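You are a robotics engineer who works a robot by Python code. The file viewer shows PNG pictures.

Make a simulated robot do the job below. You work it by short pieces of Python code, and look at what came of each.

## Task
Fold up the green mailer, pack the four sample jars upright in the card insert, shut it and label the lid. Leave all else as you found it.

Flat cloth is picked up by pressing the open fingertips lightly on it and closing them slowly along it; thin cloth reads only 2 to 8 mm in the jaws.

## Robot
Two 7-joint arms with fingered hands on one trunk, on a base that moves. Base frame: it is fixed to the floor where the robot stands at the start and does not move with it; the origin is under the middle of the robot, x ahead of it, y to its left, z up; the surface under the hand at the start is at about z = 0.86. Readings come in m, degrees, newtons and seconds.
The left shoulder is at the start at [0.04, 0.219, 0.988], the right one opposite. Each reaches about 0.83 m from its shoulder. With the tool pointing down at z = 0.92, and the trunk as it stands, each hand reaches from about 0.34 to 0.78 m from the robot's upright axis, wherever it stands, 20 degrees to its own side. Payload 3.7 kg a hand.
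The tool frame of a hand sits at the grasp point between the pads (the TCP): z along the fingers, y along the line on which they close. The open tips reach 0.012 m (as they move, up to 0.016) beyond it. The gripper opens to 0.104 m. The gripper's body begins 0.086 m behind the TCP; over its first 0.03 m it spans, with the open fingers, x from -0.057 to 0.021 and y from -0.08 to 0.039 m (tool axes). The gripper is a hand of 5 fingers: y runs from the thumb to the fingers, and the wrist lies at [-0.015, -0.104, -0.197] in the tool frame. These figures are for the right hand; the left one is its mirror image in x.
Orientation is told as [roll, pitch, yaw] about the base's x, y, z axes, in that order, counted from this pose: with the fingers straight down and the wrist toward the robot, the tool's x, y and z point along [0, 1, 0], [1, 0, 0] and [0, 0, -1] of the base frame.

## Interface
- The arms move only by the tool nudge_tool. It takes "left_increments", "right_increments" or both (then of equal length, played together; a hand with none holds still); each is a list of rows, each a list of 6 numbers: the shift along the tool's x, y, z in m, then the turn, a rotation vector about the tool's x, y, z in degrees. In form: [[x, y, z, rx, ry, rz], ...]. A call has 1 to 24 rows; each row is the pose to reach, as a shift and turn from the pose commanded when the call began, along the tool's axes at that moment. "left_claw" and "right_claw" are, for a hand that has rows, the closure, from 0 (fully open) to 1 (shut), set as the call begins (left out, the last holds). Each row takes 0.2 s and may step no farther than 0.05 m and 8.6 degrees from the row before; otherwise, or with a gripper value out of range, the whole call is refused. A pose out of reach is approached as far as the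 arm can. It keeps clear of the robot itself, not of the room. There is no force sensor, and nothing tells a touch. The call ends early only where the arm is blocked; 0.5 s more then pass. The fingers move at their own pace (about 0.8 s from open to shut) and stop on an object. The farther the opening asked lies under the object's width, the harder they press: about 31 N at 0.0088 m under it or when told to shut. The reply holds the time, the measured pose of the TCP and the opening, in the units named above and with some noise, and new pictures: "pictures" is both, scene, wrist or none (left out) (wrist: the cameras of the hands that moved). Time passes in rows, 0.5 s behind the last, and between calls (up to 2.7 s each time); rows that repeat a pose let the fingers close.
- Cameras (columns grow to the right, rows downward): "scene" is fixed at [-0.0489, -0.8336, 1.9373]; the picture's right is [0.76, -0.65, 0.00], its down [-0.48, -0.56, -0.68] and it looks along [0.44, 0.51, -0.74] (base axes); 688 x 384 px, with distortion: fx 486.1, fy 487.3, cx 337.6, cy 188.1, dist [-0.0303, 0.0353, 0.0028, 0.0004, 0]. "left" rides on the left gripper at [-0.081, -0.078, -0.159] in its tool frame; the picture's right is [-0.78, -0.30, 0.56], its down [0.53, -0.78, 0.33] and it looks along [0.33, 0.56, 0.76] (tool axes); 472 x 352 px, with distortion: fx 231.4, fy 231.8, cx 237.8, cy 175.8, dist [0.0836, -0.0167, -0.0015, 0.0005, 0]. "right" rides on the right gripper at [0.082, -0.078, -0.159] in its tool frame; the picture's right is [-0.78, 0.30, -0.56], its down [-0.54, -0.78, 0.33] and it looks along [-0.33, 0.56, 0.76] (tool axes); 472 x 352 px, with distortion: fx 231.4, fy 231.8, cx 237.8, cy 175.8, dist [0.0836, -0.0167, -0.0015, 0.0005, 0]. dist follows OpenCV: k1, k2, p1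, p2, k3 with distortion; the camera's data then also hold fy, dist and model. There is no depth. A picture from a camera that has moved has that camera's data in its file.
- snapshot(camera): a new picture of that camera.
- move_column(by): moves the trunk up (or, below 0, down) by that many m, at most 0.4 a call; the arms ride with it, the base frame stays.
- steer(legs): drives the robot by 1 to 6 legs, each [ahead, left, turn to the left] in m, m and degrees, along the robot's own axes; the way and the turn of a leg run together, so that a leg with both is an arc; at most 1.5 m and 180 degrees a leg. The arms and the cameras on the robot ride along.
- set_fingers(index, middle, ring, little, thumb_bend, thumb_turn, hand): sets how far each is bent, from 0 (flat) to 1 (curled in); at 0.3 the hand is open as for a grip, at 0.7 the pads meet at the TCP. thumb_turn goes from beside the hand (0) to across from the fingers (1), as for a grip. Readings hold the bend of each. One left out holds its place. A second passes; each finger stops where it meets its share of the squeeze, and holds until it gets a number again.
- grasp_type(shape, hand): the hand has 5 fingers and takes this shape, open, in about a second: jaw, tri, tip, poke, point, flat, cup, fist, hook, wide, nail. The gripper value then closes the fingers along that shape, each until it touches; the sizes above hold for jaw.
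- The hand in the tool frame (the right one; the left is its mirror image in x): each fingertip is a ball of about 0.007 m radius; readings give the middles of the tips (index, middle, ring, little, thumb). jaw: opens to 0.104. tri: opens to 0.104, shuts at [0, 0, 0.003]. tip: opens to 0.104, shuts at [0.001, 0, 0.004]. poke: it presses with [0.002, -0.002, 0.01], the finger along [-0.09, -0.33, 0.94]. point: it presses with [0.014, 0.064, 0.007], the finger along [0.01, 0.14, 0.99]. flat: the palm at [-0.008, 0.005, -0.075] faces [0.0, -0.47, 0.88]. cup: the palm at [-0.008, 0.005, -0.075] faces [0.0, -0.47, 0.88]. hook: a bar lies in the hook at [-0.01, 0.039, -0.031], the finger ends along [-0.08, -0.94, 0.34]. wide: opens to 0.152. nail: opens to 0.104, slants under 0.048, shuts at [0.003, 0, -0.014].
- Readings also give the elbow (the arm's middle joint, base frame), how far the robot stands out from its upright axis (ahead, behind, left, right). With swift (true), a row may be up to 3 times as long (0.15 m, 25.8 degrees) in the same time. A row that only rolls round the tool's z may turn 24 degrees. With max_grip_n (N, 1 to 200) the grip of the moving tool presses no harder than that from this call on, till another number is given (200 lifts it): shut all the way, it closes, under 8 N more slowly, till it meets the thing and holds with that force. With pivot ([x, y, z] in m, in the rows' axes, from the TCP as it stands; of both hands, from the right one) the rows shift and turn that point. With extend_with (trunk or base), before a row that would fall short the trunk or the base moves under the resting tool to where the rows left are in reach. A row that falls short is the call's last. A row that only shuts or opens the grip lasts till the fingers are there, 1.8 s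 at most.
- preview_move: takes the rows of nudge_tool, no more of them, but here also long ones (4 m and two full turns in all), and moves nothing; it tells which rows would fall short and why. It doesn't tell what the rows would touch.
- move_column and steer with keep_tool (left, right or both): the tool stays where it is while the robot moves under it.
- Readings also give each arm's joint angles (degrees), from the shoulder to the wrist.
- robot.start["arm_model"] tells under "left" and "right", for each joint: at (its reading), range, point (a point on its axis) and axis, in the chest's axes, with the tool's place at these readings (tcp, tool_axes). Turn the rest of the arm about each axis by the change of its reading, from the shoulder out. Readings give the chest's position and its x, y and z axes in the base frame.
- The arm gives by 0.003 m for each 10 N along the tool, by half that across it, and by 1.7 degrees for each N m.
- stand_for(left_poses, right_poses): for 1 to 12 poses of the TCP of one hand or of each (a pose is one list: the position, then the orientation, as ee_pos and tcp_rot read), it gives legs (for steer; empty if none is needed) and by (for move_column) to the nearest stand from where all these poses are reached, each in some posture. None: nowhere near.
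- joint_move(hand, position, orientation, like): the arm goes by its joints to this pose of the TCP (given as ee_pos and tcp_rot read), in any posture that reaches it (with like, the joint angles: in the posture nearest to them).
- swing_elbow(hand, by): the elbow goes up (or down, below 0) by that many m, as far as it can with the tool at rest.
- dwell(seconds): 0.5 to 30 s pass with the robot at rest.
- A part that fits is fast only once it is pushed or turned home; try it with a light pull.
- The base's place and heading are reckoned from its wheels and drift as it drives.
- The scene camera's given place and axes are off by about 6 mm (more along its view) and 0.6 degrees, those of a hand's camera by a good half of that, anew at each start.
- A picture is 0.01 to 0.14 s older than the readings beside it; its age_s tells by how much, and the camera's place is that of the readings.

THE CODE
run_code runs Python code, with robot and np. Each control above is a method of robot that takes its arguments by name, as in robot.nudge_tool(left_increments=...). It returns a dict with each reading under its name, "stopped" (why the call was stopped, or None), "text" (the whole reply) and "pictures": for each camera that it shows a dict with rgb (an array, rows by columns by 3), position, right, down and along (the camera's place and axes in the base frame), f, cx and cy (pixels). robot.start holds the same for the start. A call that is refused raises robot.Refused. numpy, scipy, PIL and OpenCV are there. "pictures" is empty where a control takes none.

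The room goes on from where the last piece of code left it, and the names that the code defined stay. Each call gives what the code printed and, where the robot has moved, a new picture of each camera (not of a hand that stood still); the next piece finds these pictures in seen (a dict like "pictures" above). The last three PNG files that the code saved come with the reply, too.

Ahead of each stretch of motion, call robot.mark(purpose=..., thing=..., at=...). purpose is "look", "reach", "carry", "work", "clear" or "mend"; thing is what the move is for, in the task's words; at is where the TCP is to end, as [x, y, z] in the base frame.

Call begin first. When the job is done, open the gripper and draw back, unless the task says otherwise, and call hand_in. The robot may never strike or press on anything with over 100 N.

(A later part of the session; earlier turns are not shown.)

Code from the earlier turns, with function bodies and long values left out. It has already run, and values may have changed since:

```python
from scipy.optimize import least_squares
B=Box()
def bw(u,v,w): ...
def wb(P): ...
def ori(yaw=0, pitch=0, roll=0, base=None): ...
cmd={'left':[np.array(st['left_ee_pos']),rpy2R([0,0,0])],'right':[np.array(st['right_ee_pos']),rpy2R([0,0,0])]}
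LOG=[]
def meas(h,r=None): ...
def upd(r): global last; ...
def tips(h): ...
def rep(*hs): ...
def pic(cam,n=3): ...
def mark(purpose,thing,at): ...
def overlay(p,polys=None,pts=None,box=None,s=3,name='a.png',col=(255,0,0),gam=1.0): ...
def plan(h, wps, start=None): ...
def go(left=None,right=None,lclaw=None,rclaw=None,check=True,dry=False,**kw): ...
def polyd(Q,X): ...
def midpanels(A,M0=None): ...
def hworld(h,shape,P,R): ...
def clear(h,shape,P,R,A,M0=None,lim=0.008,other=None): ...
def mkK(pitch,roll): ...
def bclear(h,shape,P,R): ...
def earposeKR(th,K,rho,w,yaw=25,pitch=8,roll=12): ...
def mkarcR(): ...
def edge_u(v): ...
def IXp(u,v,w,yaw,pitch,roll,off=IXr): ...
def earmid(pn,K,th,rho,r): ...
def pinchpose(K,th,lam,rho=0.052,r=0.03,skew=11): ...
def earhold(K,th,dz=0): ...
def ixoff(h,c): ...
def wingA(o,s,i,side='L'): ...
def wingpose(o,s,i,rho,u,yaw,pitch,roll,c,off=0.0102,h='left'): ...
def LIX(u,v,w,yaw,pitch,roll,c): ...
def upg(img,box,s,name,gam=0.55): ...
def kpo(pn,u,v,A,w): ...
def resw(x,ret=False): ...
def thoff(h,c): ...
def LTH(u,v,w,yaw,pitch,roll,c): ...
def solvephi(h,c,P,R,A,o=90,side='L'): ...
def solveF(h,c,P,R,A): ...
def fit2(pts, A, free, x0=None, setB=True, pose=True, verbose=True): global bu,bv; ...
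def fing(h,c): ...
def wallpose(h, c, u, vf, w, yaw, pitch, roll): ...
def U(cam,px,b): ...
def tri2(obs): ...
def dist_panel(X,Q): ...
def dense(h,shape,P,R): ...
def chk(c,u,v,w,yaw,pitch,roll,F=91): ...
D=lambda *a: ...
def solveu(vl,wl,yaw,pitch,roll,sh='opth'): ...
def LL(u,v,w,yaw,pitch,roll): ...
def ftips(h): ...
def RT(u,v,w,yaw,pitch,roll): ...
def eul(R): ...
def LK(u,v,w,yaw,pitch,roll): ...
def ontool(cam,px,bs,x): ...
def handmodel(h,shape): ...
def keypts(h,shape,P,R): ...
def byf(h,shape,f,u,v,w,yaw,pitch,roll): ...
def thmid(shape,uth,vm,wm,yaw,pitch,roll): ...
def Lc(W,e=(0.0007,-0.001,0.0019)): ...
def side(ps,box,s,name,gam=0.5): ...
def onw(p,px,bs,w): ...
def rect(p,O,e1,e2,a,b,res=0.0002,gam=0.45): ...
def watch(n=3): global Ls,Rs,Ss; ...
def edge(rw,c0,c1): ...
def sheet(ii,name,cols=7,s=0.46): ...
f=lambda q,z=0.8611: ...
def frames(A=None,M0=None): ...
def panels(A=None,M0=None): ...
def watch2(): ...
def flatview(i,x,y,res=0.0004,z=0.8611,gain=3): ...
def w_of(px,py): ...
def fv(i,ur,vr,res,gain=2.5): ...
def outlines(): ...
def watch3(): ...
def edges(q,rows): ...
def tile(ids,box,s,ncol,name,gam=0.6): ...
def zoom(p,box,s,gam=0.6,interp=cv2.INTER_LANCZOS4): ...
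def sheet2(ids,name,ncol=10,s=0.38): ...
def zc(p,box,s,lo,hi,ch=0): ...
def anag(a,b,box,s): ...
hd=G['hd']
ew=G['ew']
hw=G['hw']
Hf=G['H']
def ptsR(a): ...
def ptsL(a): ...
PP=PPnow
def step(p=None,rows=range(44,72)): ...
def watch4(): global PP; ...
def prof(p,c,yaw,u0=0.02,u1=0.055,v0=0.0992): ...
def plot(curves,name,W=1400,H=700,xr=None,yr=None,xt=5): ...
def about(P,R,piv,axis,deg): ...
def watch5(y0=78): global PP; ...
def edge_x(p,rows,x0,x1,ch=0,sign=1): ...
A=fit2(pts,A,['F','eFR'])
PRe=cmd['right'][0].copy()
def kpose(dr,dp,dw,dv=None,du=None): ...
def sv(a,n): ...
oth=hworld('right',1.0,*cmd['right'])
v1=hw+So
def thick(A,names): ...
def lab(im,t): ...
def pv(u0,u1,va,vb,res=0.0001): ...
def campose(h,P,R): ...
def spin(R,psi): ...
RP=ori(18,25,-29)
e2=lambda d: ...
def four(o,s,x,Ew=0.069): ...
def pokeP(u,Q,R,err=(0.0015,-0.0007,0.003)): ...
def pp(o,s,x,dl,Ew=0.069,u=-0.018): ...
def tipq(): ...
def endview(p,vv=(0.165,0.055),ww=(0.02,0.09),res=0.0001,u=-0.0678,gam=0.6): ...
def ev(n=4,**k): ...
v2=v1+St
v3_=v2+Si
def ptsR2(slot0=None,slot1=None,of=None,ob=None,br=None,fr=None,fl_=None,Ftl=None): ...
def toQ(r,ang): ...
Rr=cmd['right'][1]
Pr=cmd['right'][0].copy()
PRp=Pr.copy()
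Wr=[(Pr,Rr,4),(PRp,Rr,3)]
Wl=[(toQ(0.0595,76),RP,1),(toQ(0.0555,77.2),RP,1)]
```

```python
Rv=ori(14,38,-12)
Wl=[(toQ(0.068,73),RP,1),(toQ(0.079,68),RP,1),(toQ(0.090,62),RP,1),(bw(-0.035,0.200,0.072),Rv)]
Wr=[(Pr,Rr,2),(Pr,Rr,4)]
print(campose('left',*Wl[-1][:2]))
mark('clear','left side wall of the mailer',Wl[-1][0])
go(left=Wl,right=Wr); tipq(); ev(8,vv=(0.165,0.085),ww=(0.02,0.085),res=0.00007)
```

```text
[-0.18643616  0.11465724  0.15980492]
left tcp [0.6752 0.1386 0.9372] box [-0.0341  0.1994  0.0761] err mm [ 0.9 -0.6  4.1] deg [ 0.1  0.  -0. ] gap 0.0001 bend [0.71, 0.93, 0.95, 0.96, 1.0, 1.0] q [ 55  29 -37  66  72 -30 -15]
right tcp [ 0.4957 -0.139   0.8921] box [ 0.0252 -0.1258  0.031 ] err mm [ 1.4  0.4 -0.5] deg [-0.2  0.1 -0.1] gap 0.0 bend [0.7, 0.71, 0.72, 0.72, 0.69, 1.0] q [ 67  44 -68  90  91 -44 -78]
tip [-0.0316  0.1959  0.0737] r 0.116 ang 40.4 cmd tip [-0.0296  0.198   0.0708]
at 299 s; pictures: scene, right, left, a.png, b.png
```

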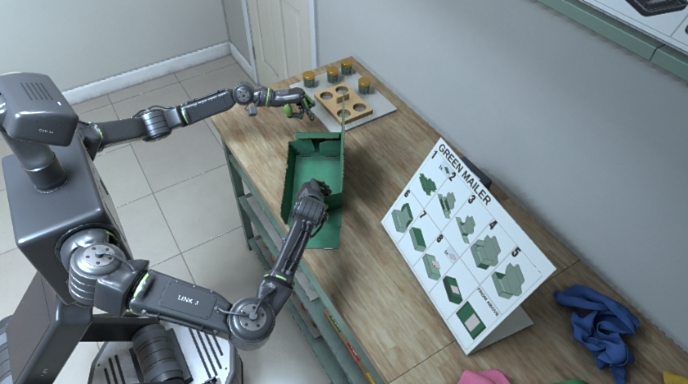

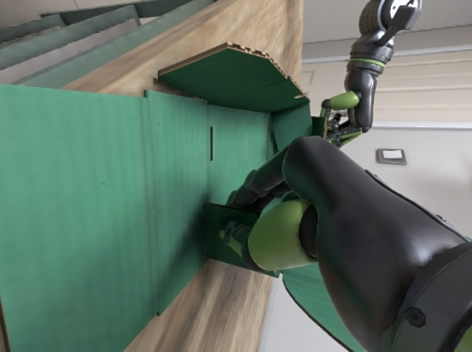

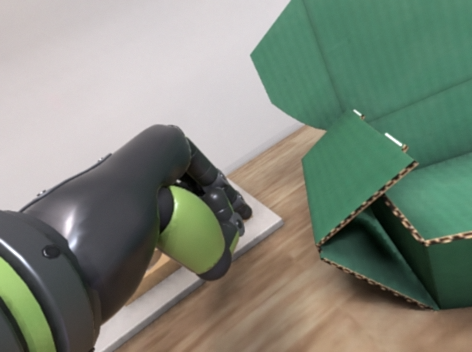

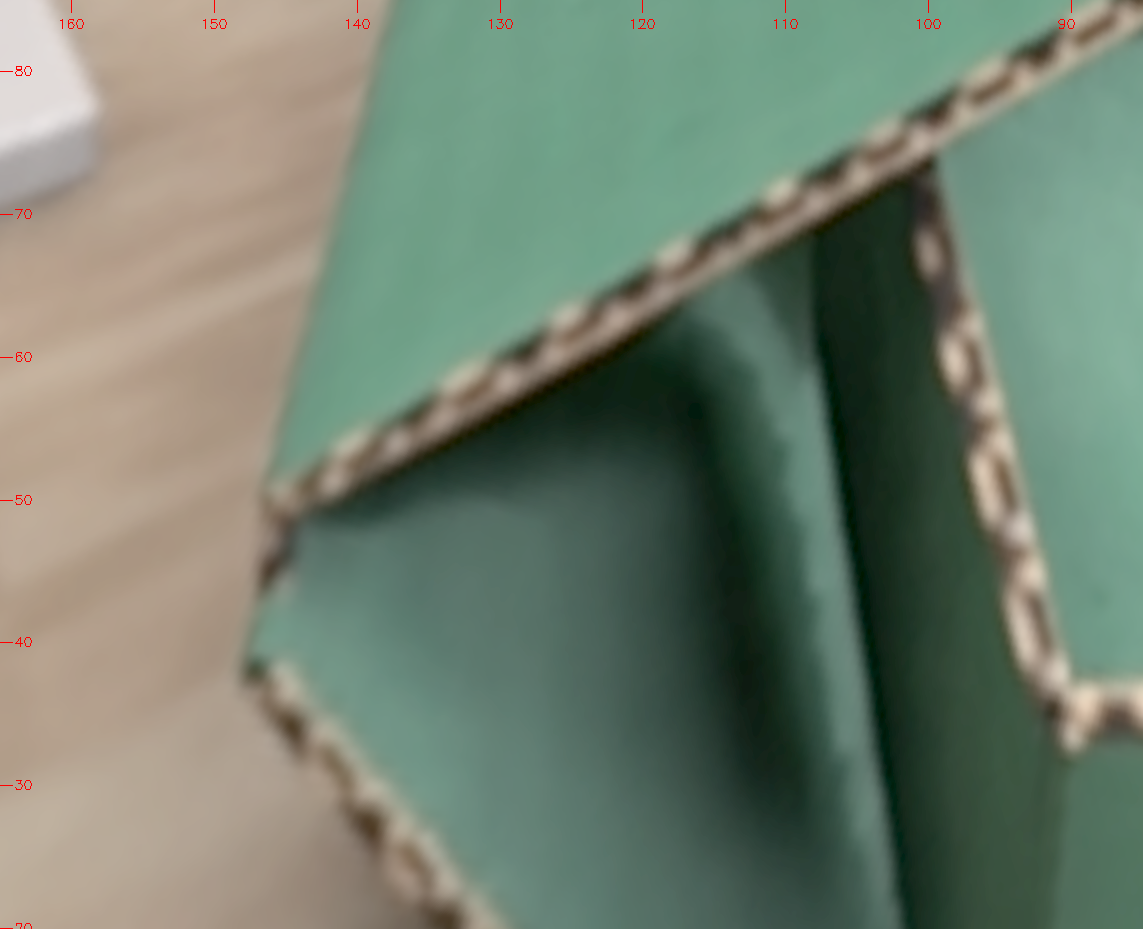

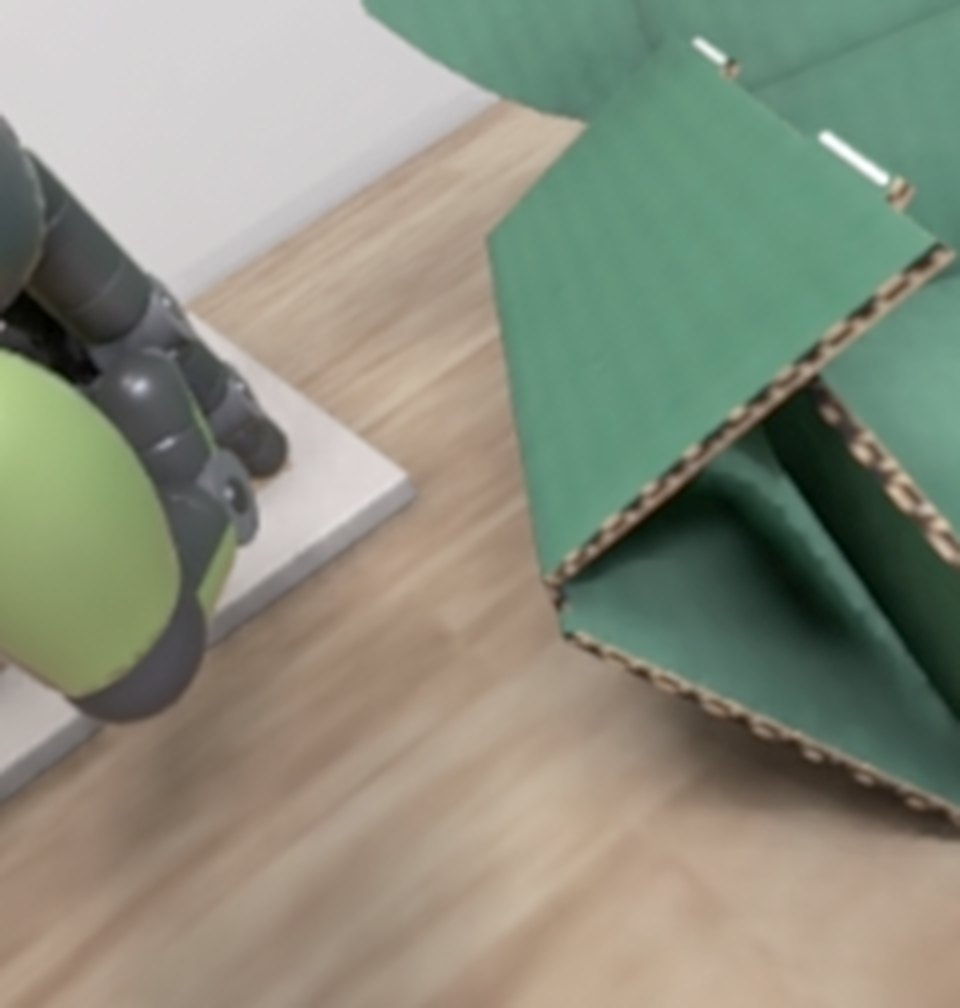

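```python
Z=((180,100),4); O1=((0,0),1)
sv(zoom(PP['left'],(340,180,472,330),7,0.7),'b.png')
ptsl=[('left','iL',-0.0652,v3_,-0.003,(938,242),Z),('left','iL',-0.0678,v2,-0.003,(543,575),Z),('left','iL',0.0678,v2,-0.003,(488,238),Z),('left','iL',0.0652,v3_,-0.003,(684,33),Z),
('left','oL',-0.0722,v1,-0.0015,(570,634),Z),('left','oL',-0.0722,hw,-0.0015,(432.5,308),O1),('left','F',-hd-Hf,ew,-0.0015,(427,243),O1)]
A2=fit2(ptsl,A,['oL','sL','iL','F'],setB=True); A.update(A2)
p=[q for q in LOG if q['cam']=='left'][-1]
sv(endview(p,vv=(0.165,0.085),ww=(0.02,0.085),res=0.00007),'a.png')
PP['right']=pic('right',4); sv(zoom(PP['right'],(0,30,340,352),4,0.8),'c.png')
```

```text
d [-6.4 -1.2] 1.98 {'oL': np.float64(51.3), 'sL': np.float64(47.9), 'iL': np.float64(53.1), 'F': np.float64(74.1)} res [0.9 2.5 1.7 2.2 1.3 0.9 1.5] B [ 0.5572 -0.0313  0.8611] -41.24
at 299 s; pictures: b.png, a.png, c.png
```

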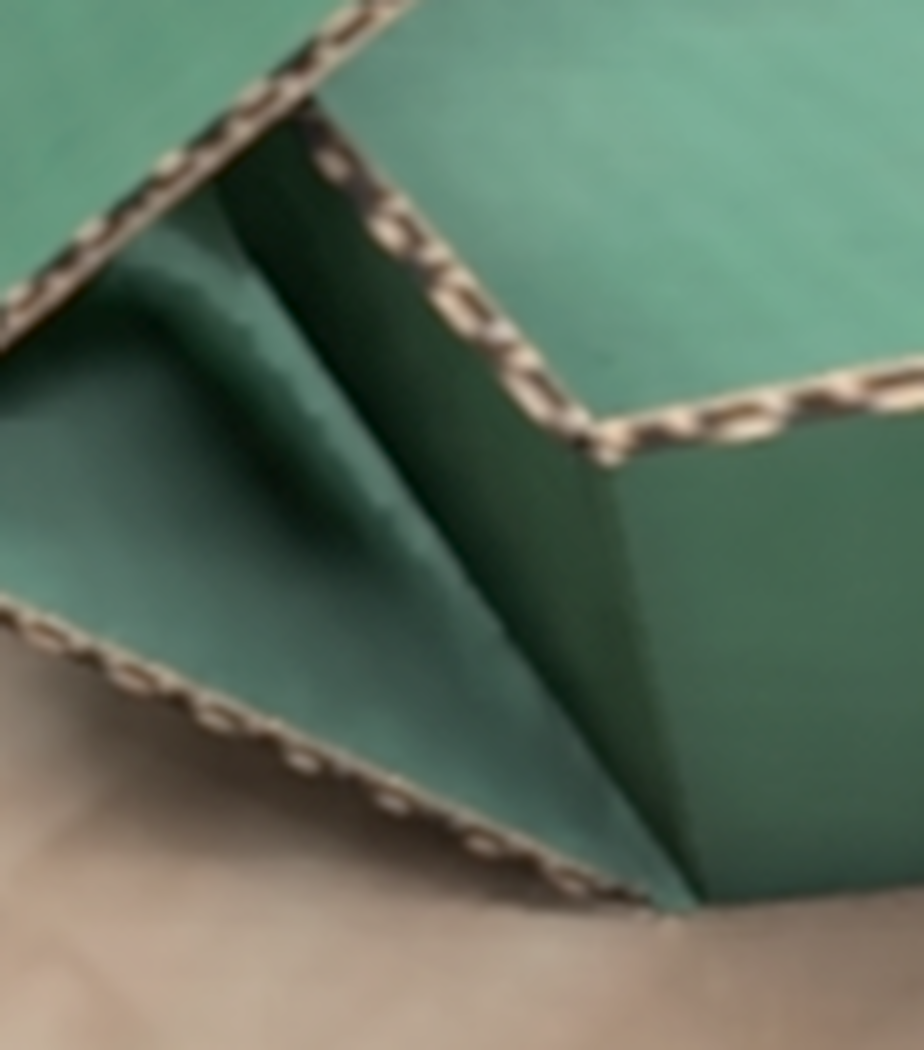

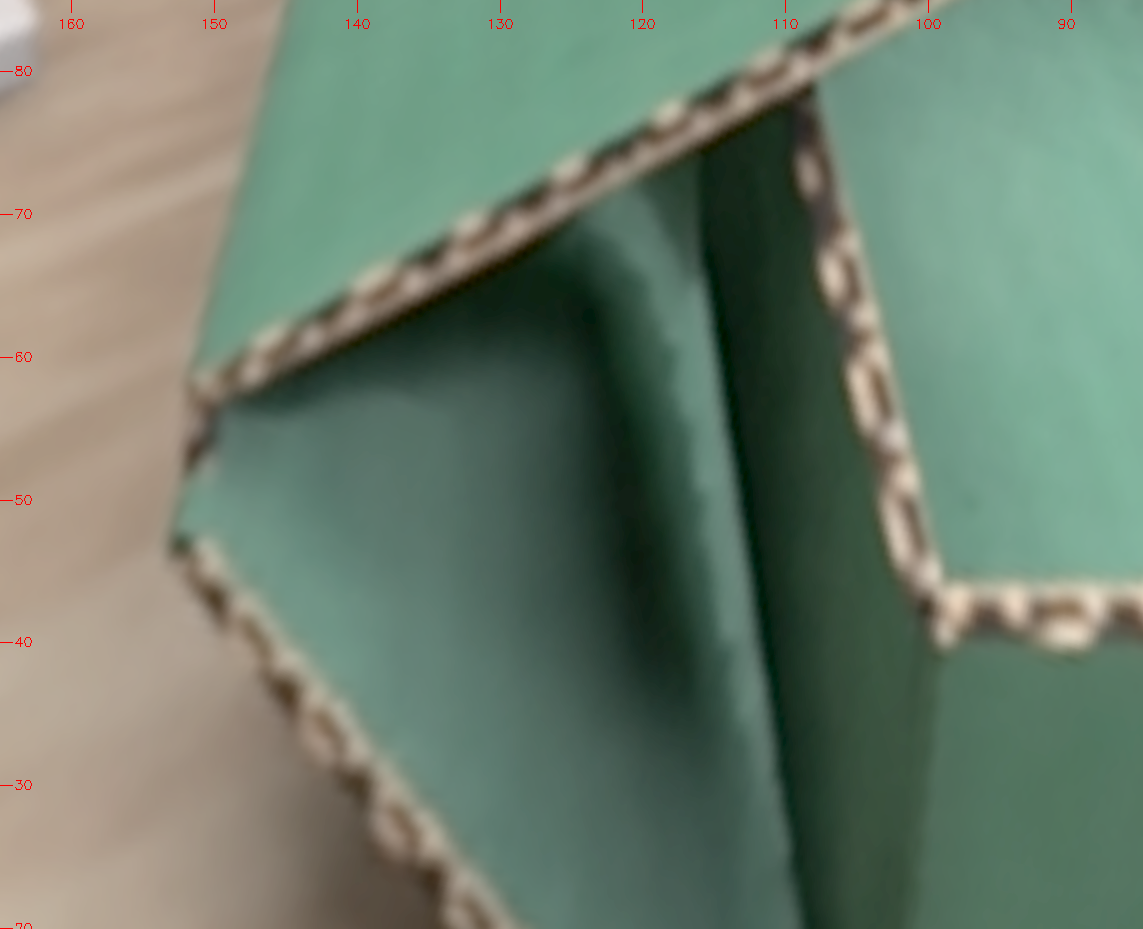

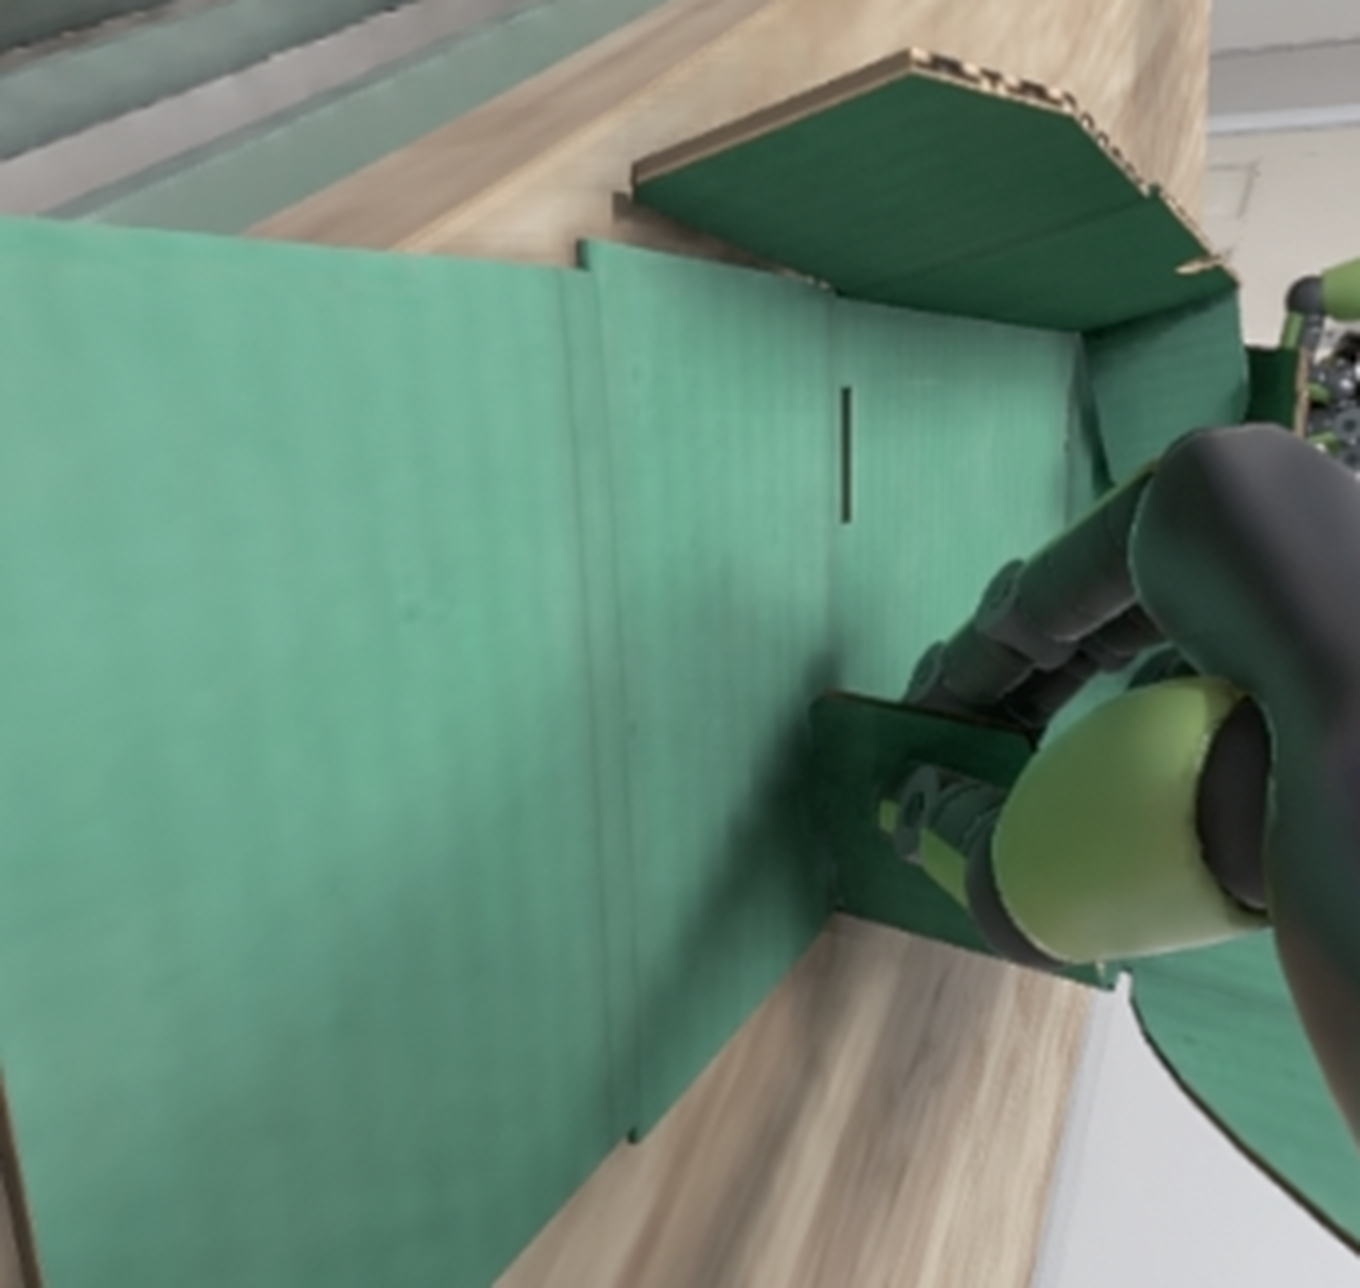

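```python
S=handmodel('left',0.0)
for k in S: print(k,np.round(S[k][::2] if len(S[k])>8 else S[k],4).tolist())
```

```text
thumb [[-0.004, -0.022, -0.095, 0.016], [-0.0035, -0.0265, -0.0825, 0.0165], [-0.003, -0.031, -0.07, 0.017], [-0.002, -0.0385, -0.058, 0.014], [-0.001, -0.046, -0.046, 0.011], [-0.0005, -0.0515, -0.03, 0.01], [-0.0, -0.057, -0.014, 0.009], [-0.0, -0.059, -0.002, 0.0078]]
index [[-0.007, 0.033, -0.068, 0.0105], [-0.0065, 0.0425, -0.051, 0.0098], [-0.006, 0.052, -0.034, 0.009], [-0.006, 0.055, -0.0225, 0.0085], [-0.006, 0.058, -0.011, 0.008], [-0.006, 0.0587, -0.0003, 0.0075]]
middle [[0.011, 0.034, -0.071, 0.0105], [0.011, 0.043, -0.0523, 0.0098], [0.011, 0.052, -0.0337, 0.009], [0.011, 0.055, -0.0221, 0.0085], [0.011, 0.058, -0.0105, 0.008], [0.011, 0.0587, 0.0002, 0.0075]]
ring [[0.029, 0.033, -0.073, 0.0105], [0.0285, 0.0425, -0.0544, 0.0098], [0.028, 0.052, -0.0358, 0.009], [0.028, 0.055, -0.0249, 0.0085], [0.028, 0.058, -0.014, 0.008], [0.028, 0.0587, -0.0033, 0.0075]]
little [[0.046, 0.03, -0.078, 0.0105], [0.0445, 0.041, -0.0611, 0.0098], [0.043, 0.052, -0.0442, 0.009], [0.043, 0.055, -0.0361, 0.0085], [0.043, 0.058, -0.028, 0.008], [0.043, 0.0587, -0.0173, 0.0075]]
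palm [[-0.007, 0.029, -0.076, 0.0155], [-0.007, -0.005, -0.097, 0.0155], [-0.007, -0.039, -0.117, 0.0155], [0.01, 0.012, -0.087, 0.0155], [0.01, -0.022, -0.107, 0.0155], [0.026, 0.029, -0.076, 0.0155], [0.026, -0.005, -0.097, 0.0155], [0.026, -0.039, -0.117, 0.0155], [0.042, 0.012, -0.087, 0.0155], [0.042, -0.022, -0.107, 0.0155], [-0.0, -0.055, -0.115, 0.018]]
wrist [[0.015, -0.065, -0.145, 0.036], [0.015, -0.104, -0.197, 0.05]]
cam [[-0.086, -0.085, -0.168, 0.022]]
at 299 s; pictures: none, as the robot has not moved
```

```python
mark('reach','left side wall of the mailer',cmd['left'][0])
r=upd(robot.set_fingers(index=0.95,middle=0.95,ring=0.3,little=0.95,thumb_bend=0.3,thumb_turn=1.0,hand='left')); rep('left')
P,R=meas('left'); print(np.round((np.array(tips('left'))-P)@R,4))
PP['left']=pic('left',3); sv(zoom(PP['left'],(0,0,472,352),3,0.7),'a.png')
```

```text
left tcp [0.6751 0.1371 0.9368] box [-0.0223  0.2044  0.0757] err mm [ 1.8 -1.8  3.7] deg [-0.1  0.1 -0. ] gap 0.014 bend [0.75, 0.95, 0.76, 0.95, 0.5, 0.99] q [ 55  29 -37  66  72 -30 -15]
[[-0.0049 -0.0053 -0.0025]
 [ 0.0092 -0.0127 -0.0489]
 [ 0.027   0.0084 -0.0227]
 [ 0.0348 -0.0138 -0.0601]
 [-0.0029 -0.0328  0.002 ]]
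at 300 s; pictures: scene, left, a.png
```

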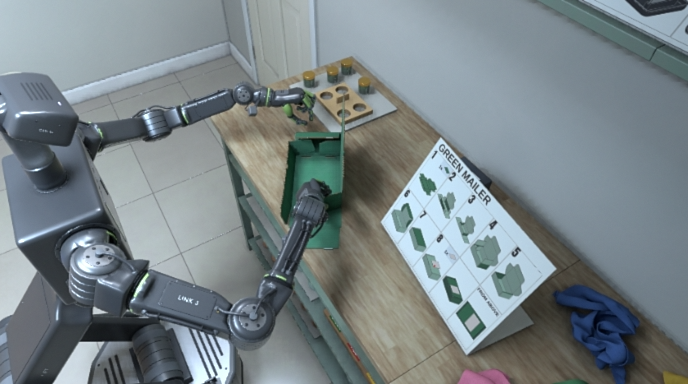

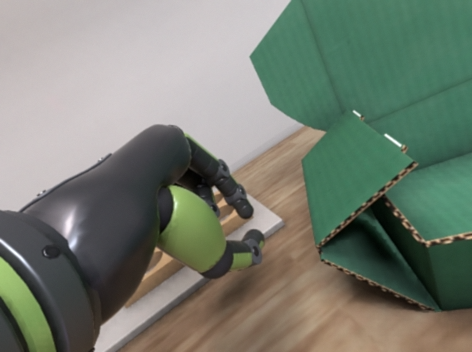

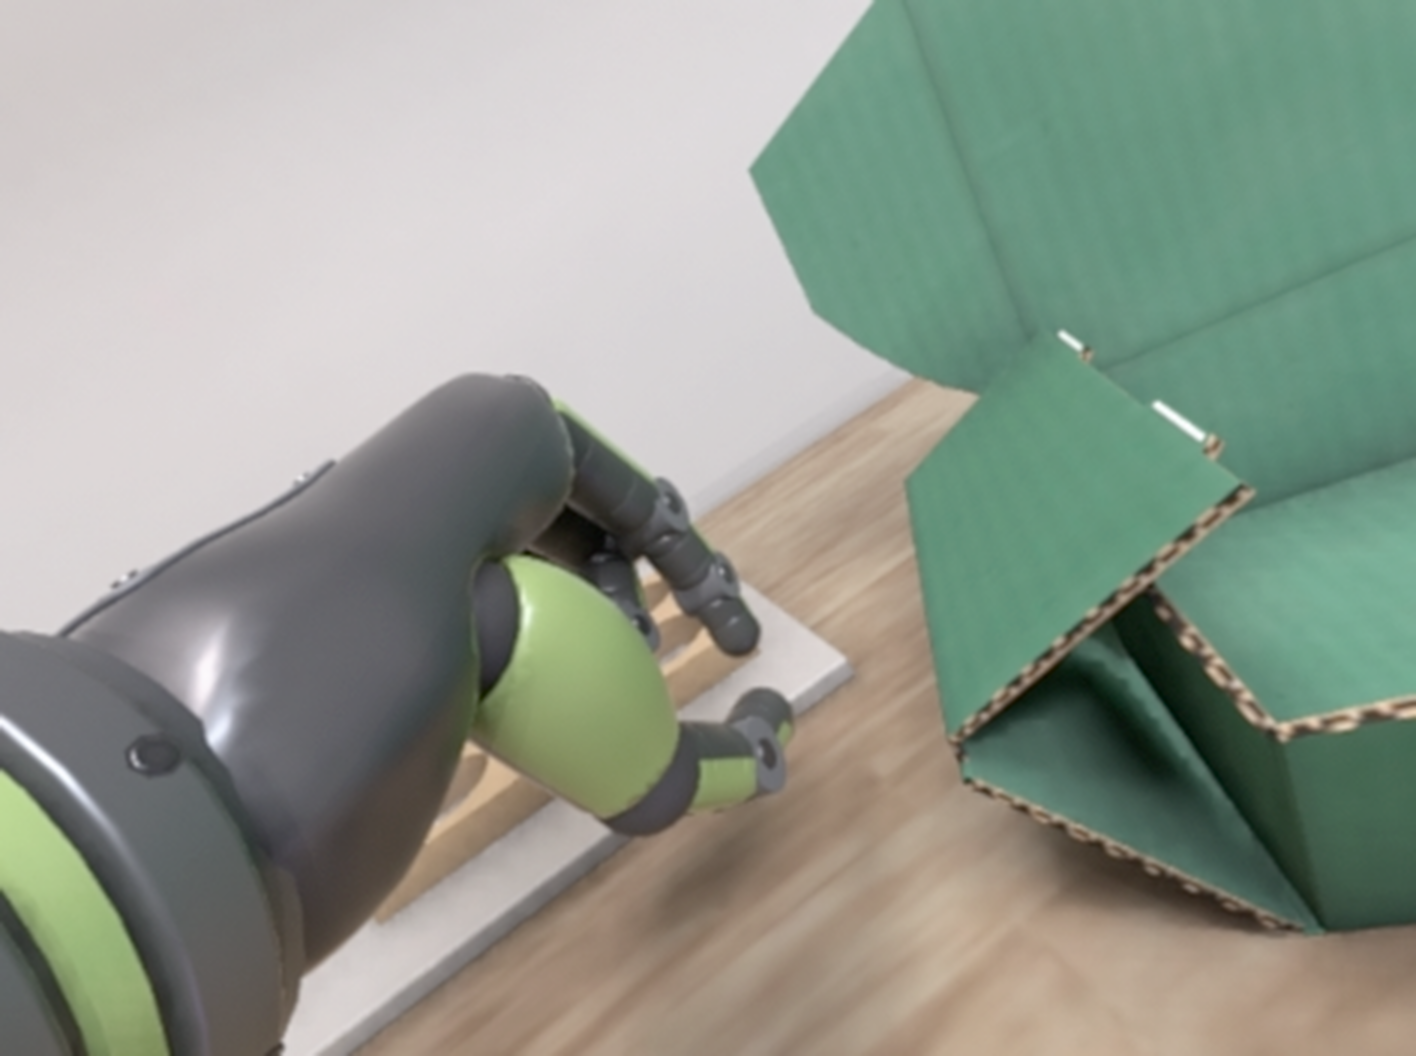

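```python
_hm6=handmodel
def handmodel(h,shape):
    if shape!='ringf': return _hm6(h,shape)
    S=_hm6('right',0.0); T=_hm6('right',('tri',0.0))
    S['little']=T['little']
    for n,x,dz in (('index',0.006,0.004),('middle',-0.0105,0.003)):
        c=T['ring'].copy(); c[:,0]+=x+0.027; c[:,2]+=dz; S[n]=c
    if h=='left':
        for v in S.values(): v[:,0]*=-1
    return S
def dense(c,n=5): 
    return np.vstack([np.linspace(c[i],c[i+1],n,endpoint=False) for i in range(len(c)-1)]+[c[-1:]])
def thF(h,shape,P,R,Fa):
    v=dense(hworld(h,shape,P,R)['thumb']); v[:,3]+=0.001
    Q=midpanels(dict(A,F=Fa))['F']; M=frames(dict(A,F=Fa))['F']
    d=polyd(Q,v[:,:3]); sg=-np.sign((v[:,:3]-Q[0])@M[:3,2]); 
    inside=(wb(v[:,:3].T.T[0]) is None)
    wv=np.array([wb(x) for x in v[:,:3]]); s_=np.where((wv[:,2]<0.064)&(sg<0),-1,1)
    dd=d*s_-v[:,3]-0.0013; j=dd.argmin(); return dd[j],wv[j]
def ringpose(uf,vq,wq,roll,wt,Fa=88.5,gap=0.0,x0=(17,5)):
    def mk(x): return byf('left','ringf','ring',uf,vq,wq,x[0],x[1],roll)
    def f(x):
        P,R=mk(x); d,_=thF('left','ringf',P,R,Fa); return [(d-gap)*1000,(wb(hworld('left','ringf',P,R)['thumb'][-1,:3])[2]-wt)*1000]
    s_=least_squares(f,x0,diff_step=1e-3,x_scale=1); P,R=mk(s_.x); return P,R,s_.x,s_.fun
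UF=0.026
for (vq,wq,ro,wt,Aa_) in [(0.1455,0.0667,5,0.052,dict(oL=51,sL=60,iL=55)),(0.123,0.077,5,0.057,dict(oL=71,sL=58,iL=55)),(0.0992,0.0778,5,0.057,dict(oL=90,sL=60,iL=55)),(0.0986,0.0726,5,0.054,dict(oL=90,sL=105,iL=51)),
      (0.083,0.062,10,0.052,dict(oL=90,sL=72,iL=55)),(0.070,0.04,16,0.045,dict(oL=90,sL=80,iL=65)),(0.075,0.02,24,0.035,dict(oL=90,sL=85,iL=78)),(0.0925,0.014,28,0.032,dict(oL=90,sL=70,iL=110))]:
    P,R,x,f=ringpose(UF,vq,wq,ro,wt); Ax=dict(A,F=88.5,K=92,**Aa_)
    print((vq,wq),'yaw,pitch',np.round(x,1),np.round(f,1),'thumb',np.round(wb(hworld('left','ringf',P,R)['thumb'][-1,:3]),3),np.round(thF('left','ringf',P,R,88.5)[1],3),'cam',np.round(campose('left',P,R),3),clear('left','ringf',P,R,Ax,other=oth))
```

```text
(0.1455, 0.0667) yaw,pitch [10.8  5. ] [-0. -0.] thumb [-0.085  0.096  0.052] [-0.083  0.095  0.068] cam [-0.098 -0.003  0.205] [(0, 'ring11', 'iL'), (1, 'ring11', 'sL'), (1, 'thumb12', 'F'), (4, 'thumb13', 'eFL'), (6, 'thumb11', 'iL'), (7, 'ring11', 'oL')]
(0.123, 0.077) yaw,pitch [11.6  7.5] [-0.  0.] thumb [-0.083  0.072  0.057] [-0.083  0.072  0.067] cam [-0.102 -0.028  0.209] [(1, 'ring11', 'iL'), (1, 'ring11', 'sL'), (1, 'thumb13', 'F'), (7, 'ring11', 'oL'), (8, 'thumb13', 'iL')]
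(0.0992, 0.0778) yaw,pitch [11.5  7.9] [-0.  0.] thumb [-0.083  0.049  0.057] [-0.083  0.048  0.067] cam [-0.103 -0.052  0.208] [(0, 'ring11', 'iL'), (0, 'ring11', 'sL'), (1, 'thumb13', 'F'), (5, 'ring11', 'oL')]
(0.0986, 0.0726) yaw,pitch [11.1  6.9] [-0.  0.] thumb [-0.084  0.049  0.054] [-0.083  0.048  0.067] cam [-0.102 -0.051  0.206] [(0, 'ring11', 'iL'), (0, 'ring11', 'sL'), (1, 'thumb13', 'F'), (2, 'ring11', 'oL'), (6, 'ring11', 'eKL')]
(0.083, 0.062) yaw,pitch [10.1  1.5] [-0. -0.] thumb [-0.086  0.035  0.052] [-0.083  0.033  0.069] cam [-0.089 -0.075  0.198] [(-3, 'ring11', 'iL'), (1, 'thumb12', 'F')]
(0.07, 0.04) yaw,pitch [ 0.4 -7. ] [-0. -0.] thumb [-0.093  0.043  0.045] [-0.083  0.034  0.072] cam [-0.094 -0.08   0.181] [(1, 'ring11', 'iL'), (1, 'thumb11', 'F')]
(0.075, 0.02) yaw,pitch [-24.  -13.5] [-3.  0.] thumb [-0.093  0.101  0.035] [-0.081  0.075  0.071] cam [-0.141 -0.031  0.152] [(-2, 'thumb9', 'F'), (3, 'ring11', 'iL')]
(0.0925, 0.014) yaw,pitch [-27.8 -16.1] [-5.6  0.7] thumb [-0.09   0.127  0.033] [-0.077  0.091  0.072] cam [-0.148 -0.01   0.139] [(-6, 'little7', 'iL'), (-6, 'little7', 'sL'), (-5, 'thumb8', 'F'), (-2, 'thumb9', 'eFL'), (-1, 'little8', 'oL'), (0, 'ring11', 'iL'), (0, 'thumb10', 'oL'), (1, 'thumb8', 'iL'), (1, 'thumb8', 'sL'), (4, 'middle8', 'iL'), (4, 'ring11', 'eKL'), (6, 'little8', 'eFL'), (7, 'ring11', 'base'), (7, 'ring11', 'oL')]
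at 300 s; pictures: none, as the robot has not moved
```

```python
def tryp(UF,L):
    x=(22,5)
    for (vq,wq,ro,wt,Aa_) in L:
        P,R,x,f=ringpose(UF,vq,wq,ro,wt,x0=x); Ax=dict(A,F=88.5,K=92,**Aa_)
        print((vq,wq),'yaw,pitch',np.round(x,1),np.round(f,1),'thumb',np.round(wb(hworld('left','ringf',P,R)['thumb'][-1,:3]),3),np.round(thF('left','ringf',P,R,88.5)[1],3),'cam',np.round(campose('left',P,R),3),[c for c in clear('left','ringf',P,R,Ax,other=oth) if c[1]!='ring11'])
oth=hworld('right',1.0,*cmd['right'])
Ls=[(0.1455,0.0667,0,0.050,dict(oL=51,sL=60,iL=55)),(0.123,0.077,0,0.056,dict(oL=71,sL=58,iL=55)),(0.0992,0.0778,0,0.056,dict(oL=90,sL=60,iL=55)),(0.0986,0.0726,0,0.052,dict(oL=90,sL=105,iL=51)),
      (0.083,0.065,6,0.048,dict(oL=90,sL=72,iL=55)),(0.070,0.04,14,0.032,dict(oL=90,sL=80,iL=65)),(0.075,0.02,22,0.018,dict(oL=90,sL=85,iL=78)),(0.0925,0.016,27,0.016,dict(oL=90,sL=70,iL=110))]
for U in (0.008,0.0): print(U); tryp(U,Ls)
```

```text
0.008
(0.1455, 0.0667) yaw,pitch [27.   7.1] [-0.  0.] thumb [-0.084  0.067  0.05 ] [-0.084  0.067  0.067] cam [-0.081 -0.022  0.21 ] [(1, 'thumb12', 'F'), (7, 'index8', 'iL')]
(0.123, 0.077) yaw,pitch [27.4  9.2] [-0.  0.] thumb [-0.083  0.044  0.056] [-0.083  0.044  0.067] cam [-0.085 -0.048  0.214] [(1, 'thumb13', 'F')]
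(0.0992, 0.0778) yaw,pitch [27.4  9.6] [-0.  0.] thumb [-0.083  0.021  0.056] [-0.083  0.021  0.067] cam [-0.086 -0.072  0.214] [(1, 'thumb13', 'F')]
(0.0986, 0.0726) yaw,pitch [27.1  9. ] [0. 0.] thumb [-0.084  0.02   0.052] [-0.083  0.02   0.067] cam [-0.085 -0.072  0.21 ] [(1, 'thumb13', 'F')]
(0.083, 0.065) yaw,pitch [25.7  5.8] [-0. -0.] thumb [-0.086  0.007  0.048] [-0.083  0.006  0.069] cam [-0.074 -0.096  0.199] [(1, 'thumb12', 'F')]
(0.07, 0.04) yaw,pitch [17.4 -0.3] [-0. -0.] thumb [-0.098  0.009  0.032] [-0.084  0.002  0.071] cam [-0.079 -0.109  0.171] [(1, 'thumb9', 'F')]
(0.075, 0.02) yaw,pitch [-5.8 -5. ] [0. 0.] thumb [-0.114  0.062  0.018] [-0.084  0.03   0.08 ] cam [-0.135 -0.073  0.14 ] [(1, 'thumb4', 'F'), (4, 'index11', 'F'), (6, 'middle11', 'F')]
(0.0925, 0.016) yaw,pitch [-15.7  -6.9] [0. 0.] thumb [-0.114  0.102  0.016] [-0.088  0.057  0.077] cam [-0.158 -0.038  0.126] [(-5, 'little8', 'iL'), (-5, 'little8', 'sL'), (-3, 'index11', 'F'), (1, 'little8', 'eFL'), (1, 'thumb4', 'F'), (2, 'little8', 'oL'), (2, 'middle11', 'F')]
0.0
(0.1455, 0.0667) yaw,pitch [32.6  7.1] [-0.  0.] thumb [-0.084  0.058  0.05 ] [-0.084  0.059  0.067] cam [-0.073 -0.03   0.21 ] [(1, 'thumb12', 'F'), (7, 'index8', 'iL')]
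(0.123, 0.077) yaw,pitch [32.9  9.2] [-0.  0.] thumb [-0.083  0.036  0.056] [-0.083  0.036  0.067] cam [-0.076 -0.056  0.214] [(1, 'thumb13', 'F')]
(0.0992, 0.0778) yaw,pitch [32.9  9.6] [-0.  0.] thumb [-0.083  0.012  0.056] [-0.083  0.012  0.067] cam [-0.077 -0.08   0.214] [(1, 'thumb13', 'F')]
(0.0986, 0.0726) yaw,pitch [32.7  9. ] [0. 0.] thumb [-0.084  0.012  0.052] [-0.083  0.012  0.067] cam [-0.076 -0.08   0.21 ] [(1, 'thumb13', 'F')]
(0.083, 0.065) yaw,pitch [31.3  5.8] [-0. -0.] thumb [-0.086 -0.002  0.048] [-0.083 -0.003  0.069] cam [-0.064 -0.103  0.199] [(1, 'thumb12', 'F')]
(0.07, 0.04) yaw,pitch [23.7 -0.3] [-0. -0.] thumb [-0.098 -0.002  0.032] [-0.084 -0.007  0.071] cam [-0.067 -0.117  0.171] [(1, 'thumb9', 'F')]
(0.075, 0.02) yaw,pitch [ 2.9 -5. ] [-0.  0.] thumb [-0.118  0.044  0.018] [-0.084  0.016  0.081] cam [-0.119 -0.093  0.14 ] [(1, 'thumb4', 'F'), (4, 'index11', 'F'), (4, 'middle11', 'F')]
(0.0925, 0.016) yaw,pitch [-5.3 -6.9] [0. 0.] thumb [-0.122  0.08   0.016] [-0.088  0.04   0.077] cam [-0.14  -0.066  0.126] [(-3, 'index11', 'F'), (-1, 'middle11', 'F'), (1, 'thumb4', 'F'), (4, 'little4', 'iL'), (4, 'little4', 'sL')]
at 300 s; pictures: none, as the robot has not moved
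```

```python
def solveU(vq,wq,yaw,pitch,roll,Fa=88.5):
    u=0.0
    for _ in range(4):
        P,R=byf('left','ringf','ring',u-0.03*(_==0),vq,wq,yaw,pitch,roll)
        if _==0: u-=0.03
        d,c=thF('left','ringf',P,R,Fa); u+=d
    P,R=byf('left','ringf','ring',u,vq,wq,yaw,pitch,roll); return u,P,R,thF('left','ringf',P,R,Fa)
Ax=dict(A,F=88.5,K=92,oL=90,sL=70,iL=110)
for yaw in (10,18,25):
  for pitch in (-8,-14,-20):
    for roll in (20,28):
        u,P,R,(d,c)=solveU(0.0925,0.016,yaw,pitch,roll)
        print((yaw,pitch,roll),'uf %.3f'%u,'d %.1f'%(d*1000),'c',np.round(c,3),'tw %.3f'%wb(hworld('left','ringf',P,R)['thumb'][-1,:3])[2],'cam',np.round(campose('left',P,R),2),[c for c in clear('left','ringf',P,R,Ax,other=oth,lim=0.006) if c[1]!='ring11'][:4])
```

```text
(10, -8, 20) uf -0.008 d 0.4 c [-0.083  0.027  0.081] tw 0.021 cam [-0.1  -0.08  0.15] [(1, 'thumb5', 'F'), (4, 'middle11', 'F'), (5, 'index11', 'F'), (5, 'little4', 'iL')]
(10, -8, 28) uf -0.018 d 0.0 c [-0.088  0.018  0.077] tw 0.018 cam [-0.11 -0.1   0.13] [(-6, 'middle11', 'F'), (-5, 'index11', 'F'), (-3, 'little8', 'F'), (1, 'thumb4', 'F')]
(10, -14, 20) uf -0.001 d 1.2 c [-0.08   0.032  0.08 ] tw 0.034 cam [-0.08 -0.08  0.16] [(2, 'thumb7', 'F'), (5, 'little4', 'iL'), (5, 'little4', 'sL')]
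(10, -14, 28) uf -0.014 d 0.7 c [-0.081  0.021  0.083] tw 0.030 cam [-0.09 -0.1   0.14] [(2, 'thumb5', 'F'), (3, 'index11', 'F'), (3, 'middle11', 'F')]
(10, -20, 20) uf 0.005 d 0.5 c [-0.081  0.038  0.075] tw 0.046 cam [-0.06 -0.08  0.17] [(2, 'thumb10', 'F'), (4, 'little4', 'iL'), (4, 'little4', 'sL')]
(10, -20, 28) uf -0.003 d 2.4 c [-0.078  0.028  0.082] tw 0.043 cam [-0.07 -0.09  0.15] [(3, 'thumb7', 'F')]
(18, -8, 20) uf -0.018 d 0.3 c [-0.083  0.017  0.081] tw 0.021 cam [-0.08 -0.09  0.15] [(-1, 'little8', 'F'), (1, 'middle11', 'F'), (1, 'thumb5', 'F'), (4, 'index11', 'F')]
(18, -8, 28) uf -0.029 d 0.0 c [-0.088  0.009  0.077] tw 0.018 cam [-0.09 -0.11  0.13] [(-9, 'middle10', 'F'), (-7, 'little8', 'F'), (-6, 'index11', 'F'), (1, 'thumb4', 'F')]
(18, -14, 20) uf -0.009 d 1.0 c [-0.079  0.021  0.08 ] tw 0.034 cam [-0.06 -0.09  0.16] [(2, 'thumb7', 'F')]
(18, -14, 28) uf -0.024 d 0.4 c [-0.08   0.012  0.083] tw 0.030 cam [-0.08 -0.11  0.14] [(0, 'middle8', 'F'), (1, 'thumb5', 'F'), (2, 'index8', 'F'), (2, 'little8', 'F')]
(18, -20, 20) uf -0.003 d 0.3 c [-0.081  0.026  0.075] tw 0.046 cam [-0.04 -0.09  0.17] [(1, 'thumb10', 'F')]
(18, -20, 28) uf -0.011 d 1.8 c [-0.077  0.018  0.081] tw 0.043 cam [-0.05 -0.1   0.15] [(3, 'thumb7', 'F')]
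(25, -8, 20) uf -0.027 d 0.1 c [-0.082  0.01   0.081] tw 0.021 cam [-0.07 -0.1   0.15] [(-5, 'little8', 'F'), (-2, 'middle11', 'F'), (1, 'thumb5', 'F'), (4, 'index11', 'F')]
(25, -8, 28) uf -0.039 d -0.0 c [-0.088  0.002  0.077] tw 0.018 cam [-0.08 -0.12  0.13] [(-9, 'middle8', 'F'), (-8, 'index8', 'F'), (-6, 'little7', 'F'), (1, 'thumb4', 'F')]
(25, -14, 20) uf -0.018 d 0.6 c [-0.08   0.013  0.079] tw 0.034 cam [-0.05 -0.09  0.16] [(1, 'thumb7', 'F')]
(25, -14, 28) uf -0.033 d -0.2 c [-0.08   0.006  0.082] tw 0.030 cam [-0.06 -0.11  0.14] [(-3, 'middle8', 'F'), (-1, 'little8', 'F'), (1, 'index8', 'F'), (1, 'thumb5', 'F')]
(25, -20, 20) uf -0.011 d 0.2 c [-0.081  0.017  0.075] tw 0.046 cam [-0.03 -0.09  0.17] [(1, 'thumb10', 'F')]
(25, -20, 28) uf -0.018 d 0.8 c [-0.081  0.012  0.077] tw 0.043 cam [-0.03 -0.1   0.15] [(2, 'thumb8', 'F'), (9, 'cam', 'other palm'), (11, 'cam', 'other little')]
at 300 s; pictures: none, as the robot has not moved
```

```python
EL=np.array([0.0018,-0.0018,0.003])
def cL(P,R,e=None): return (P-D(*(EL if e is None else e)),R)
P1,R1,x,f=ringpose(0.02,0.1475,0.0745,0,0.056); print(x,f)
P0_=P1+D(-0.024,0,0.002)
Pm,Rm=byf('left','ringf','ring',-0.008,0.205,0.098,16,22,-5)
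Wl=[cL(Pm,Rm),cL(P0_,R1),(*cL(P1+D(-0.008,0,0),R1),1),(*cL(P1,R1),2)]
Ax=dict(A,K=92)
for P,R in plan('left',Wl)[:-3]: print(clear('left','ringf',P+D(*EL),R,Ax,other=oth))
print(clear('left','ringf',P1,R1,dict(Ax,F=88.5),other=oth))
PRp=Pr.copy(); PRp[2]=B.c[2]+0.018
n=len(plan('left',Wl)); print(n)
Wr=[(Pr,Rr,2),(PRp,Rr,3),(PRp,Rr,n-5)]
go(left=Wl,right=Wr,dry=True);
```

```text
[17.84579896  7.97946559] [-6.62863861e-11  4.85722573e-14]
[]
[]
[]
[]
[]
[(2, 'index8', 'iL'), (7, 'ring11', 'iL')]
[(0, 'index8', 'iL'), (1, 'thumb13', 'F'), (4, 'thumb10', 'iL'), (5, 'ring11', 'iL'), (8, 'ring11', 'sL')]
9
9 rows every row is in reach
left fingertips at the last pose, as now bent (base frame): [[0.598, 0.062, 0.93], [0.592, 0.081, 0.975], [0.621, 0.087, 0.953], [0.598, 0.106, 0.985], [0.574, 0.075, 0.922]]
right fingertips at the last pose, as now bent (base frame): [[0.494, -0.133, 0.873], [0.504, -0.137, 0.883], [0.515, -0.14, 0.897], [0.518, -0.139, 0.917], [0.496, -0.146, 0.877]]
at 300 s; pictures: scene
```

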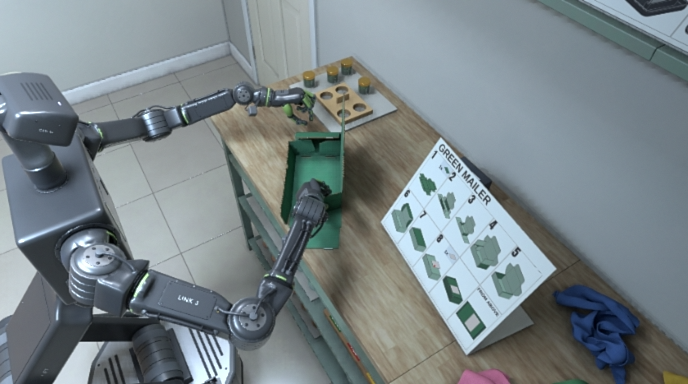

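```python
mark('reach','front wall and left side wall of the mailer',P1)
go(left=Wl[:1])
P,R=meas('left'); print(np.round((np.array(tips('left'))-P)@R,4))
```

```text
left tcp [0.6249 0.1275 0.9402] box [-0.0537  0.164   0.0791] err mm [ 2.6 -0.6  2.1] deg [-0.1 -0.3 -0.1] gap 0.0335 bend [0.82, 0.95, 0.52, 0.95, 0.34, 1.0] q [ 58  30 -41  82  42 -54  20]
[[-0.0042 -0.0163 -0.0188]
 [ 0.0092 -0.0127 -0.0489]
 [ 0.027   0.0353 -0.0059]
 [ 0.0348 -0.0138 -0.0601]
 [-0.0007 -0.0597  0.0006]]
at 301 s; pictures: scene, left
```

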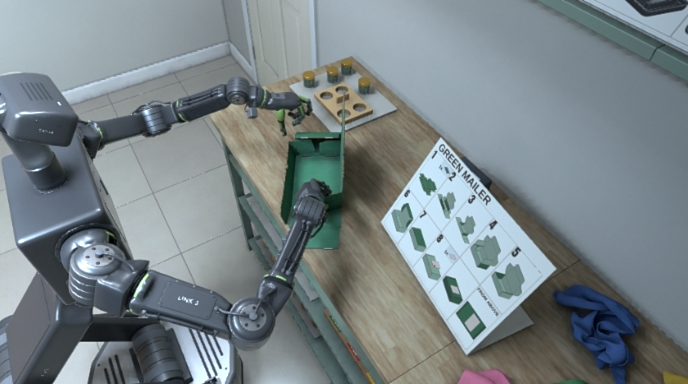

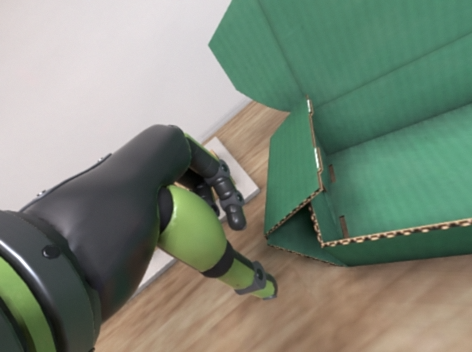

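```python
upd(robot.dwell(seconds=1.8)); rep('left')
P,R=meas('left'); print(np.round((np.array(tips('left'))-P)@R,4))
PP['left']=pic('left',3); overlay(PP['left'],{},pts=[x[:3] for k,v in hworld('left','ringf',P,R).items() for x in v if k in('thumb','index','ring')],s=3,name='a.png',gam=0.7)
```

```text
left tcp [0.6249 0.1272 0.9399] box [-0.0535  0.1638  0.0788] err mm [ 2.8 -0.8  1.8] deg [-0.2 -0.3 -0.3] gap 0.0542 bend [0.95, 0.95, 0.3, 0.95, 0.34, 1.0] q [ 58  30 -41  82  43 -54  19]
[[-0.0044 -0.0122 -0.0502]
 [ 0.0092 -0.0127 -0.0489]
 [ 0.0264  0.0609 -0.0001]
 [ 0.0348 -0.0138 -0.0601]
 [-0.0007 -0.0597  0.0006]]
at 303 s; pictures: scene, left, a.png
```

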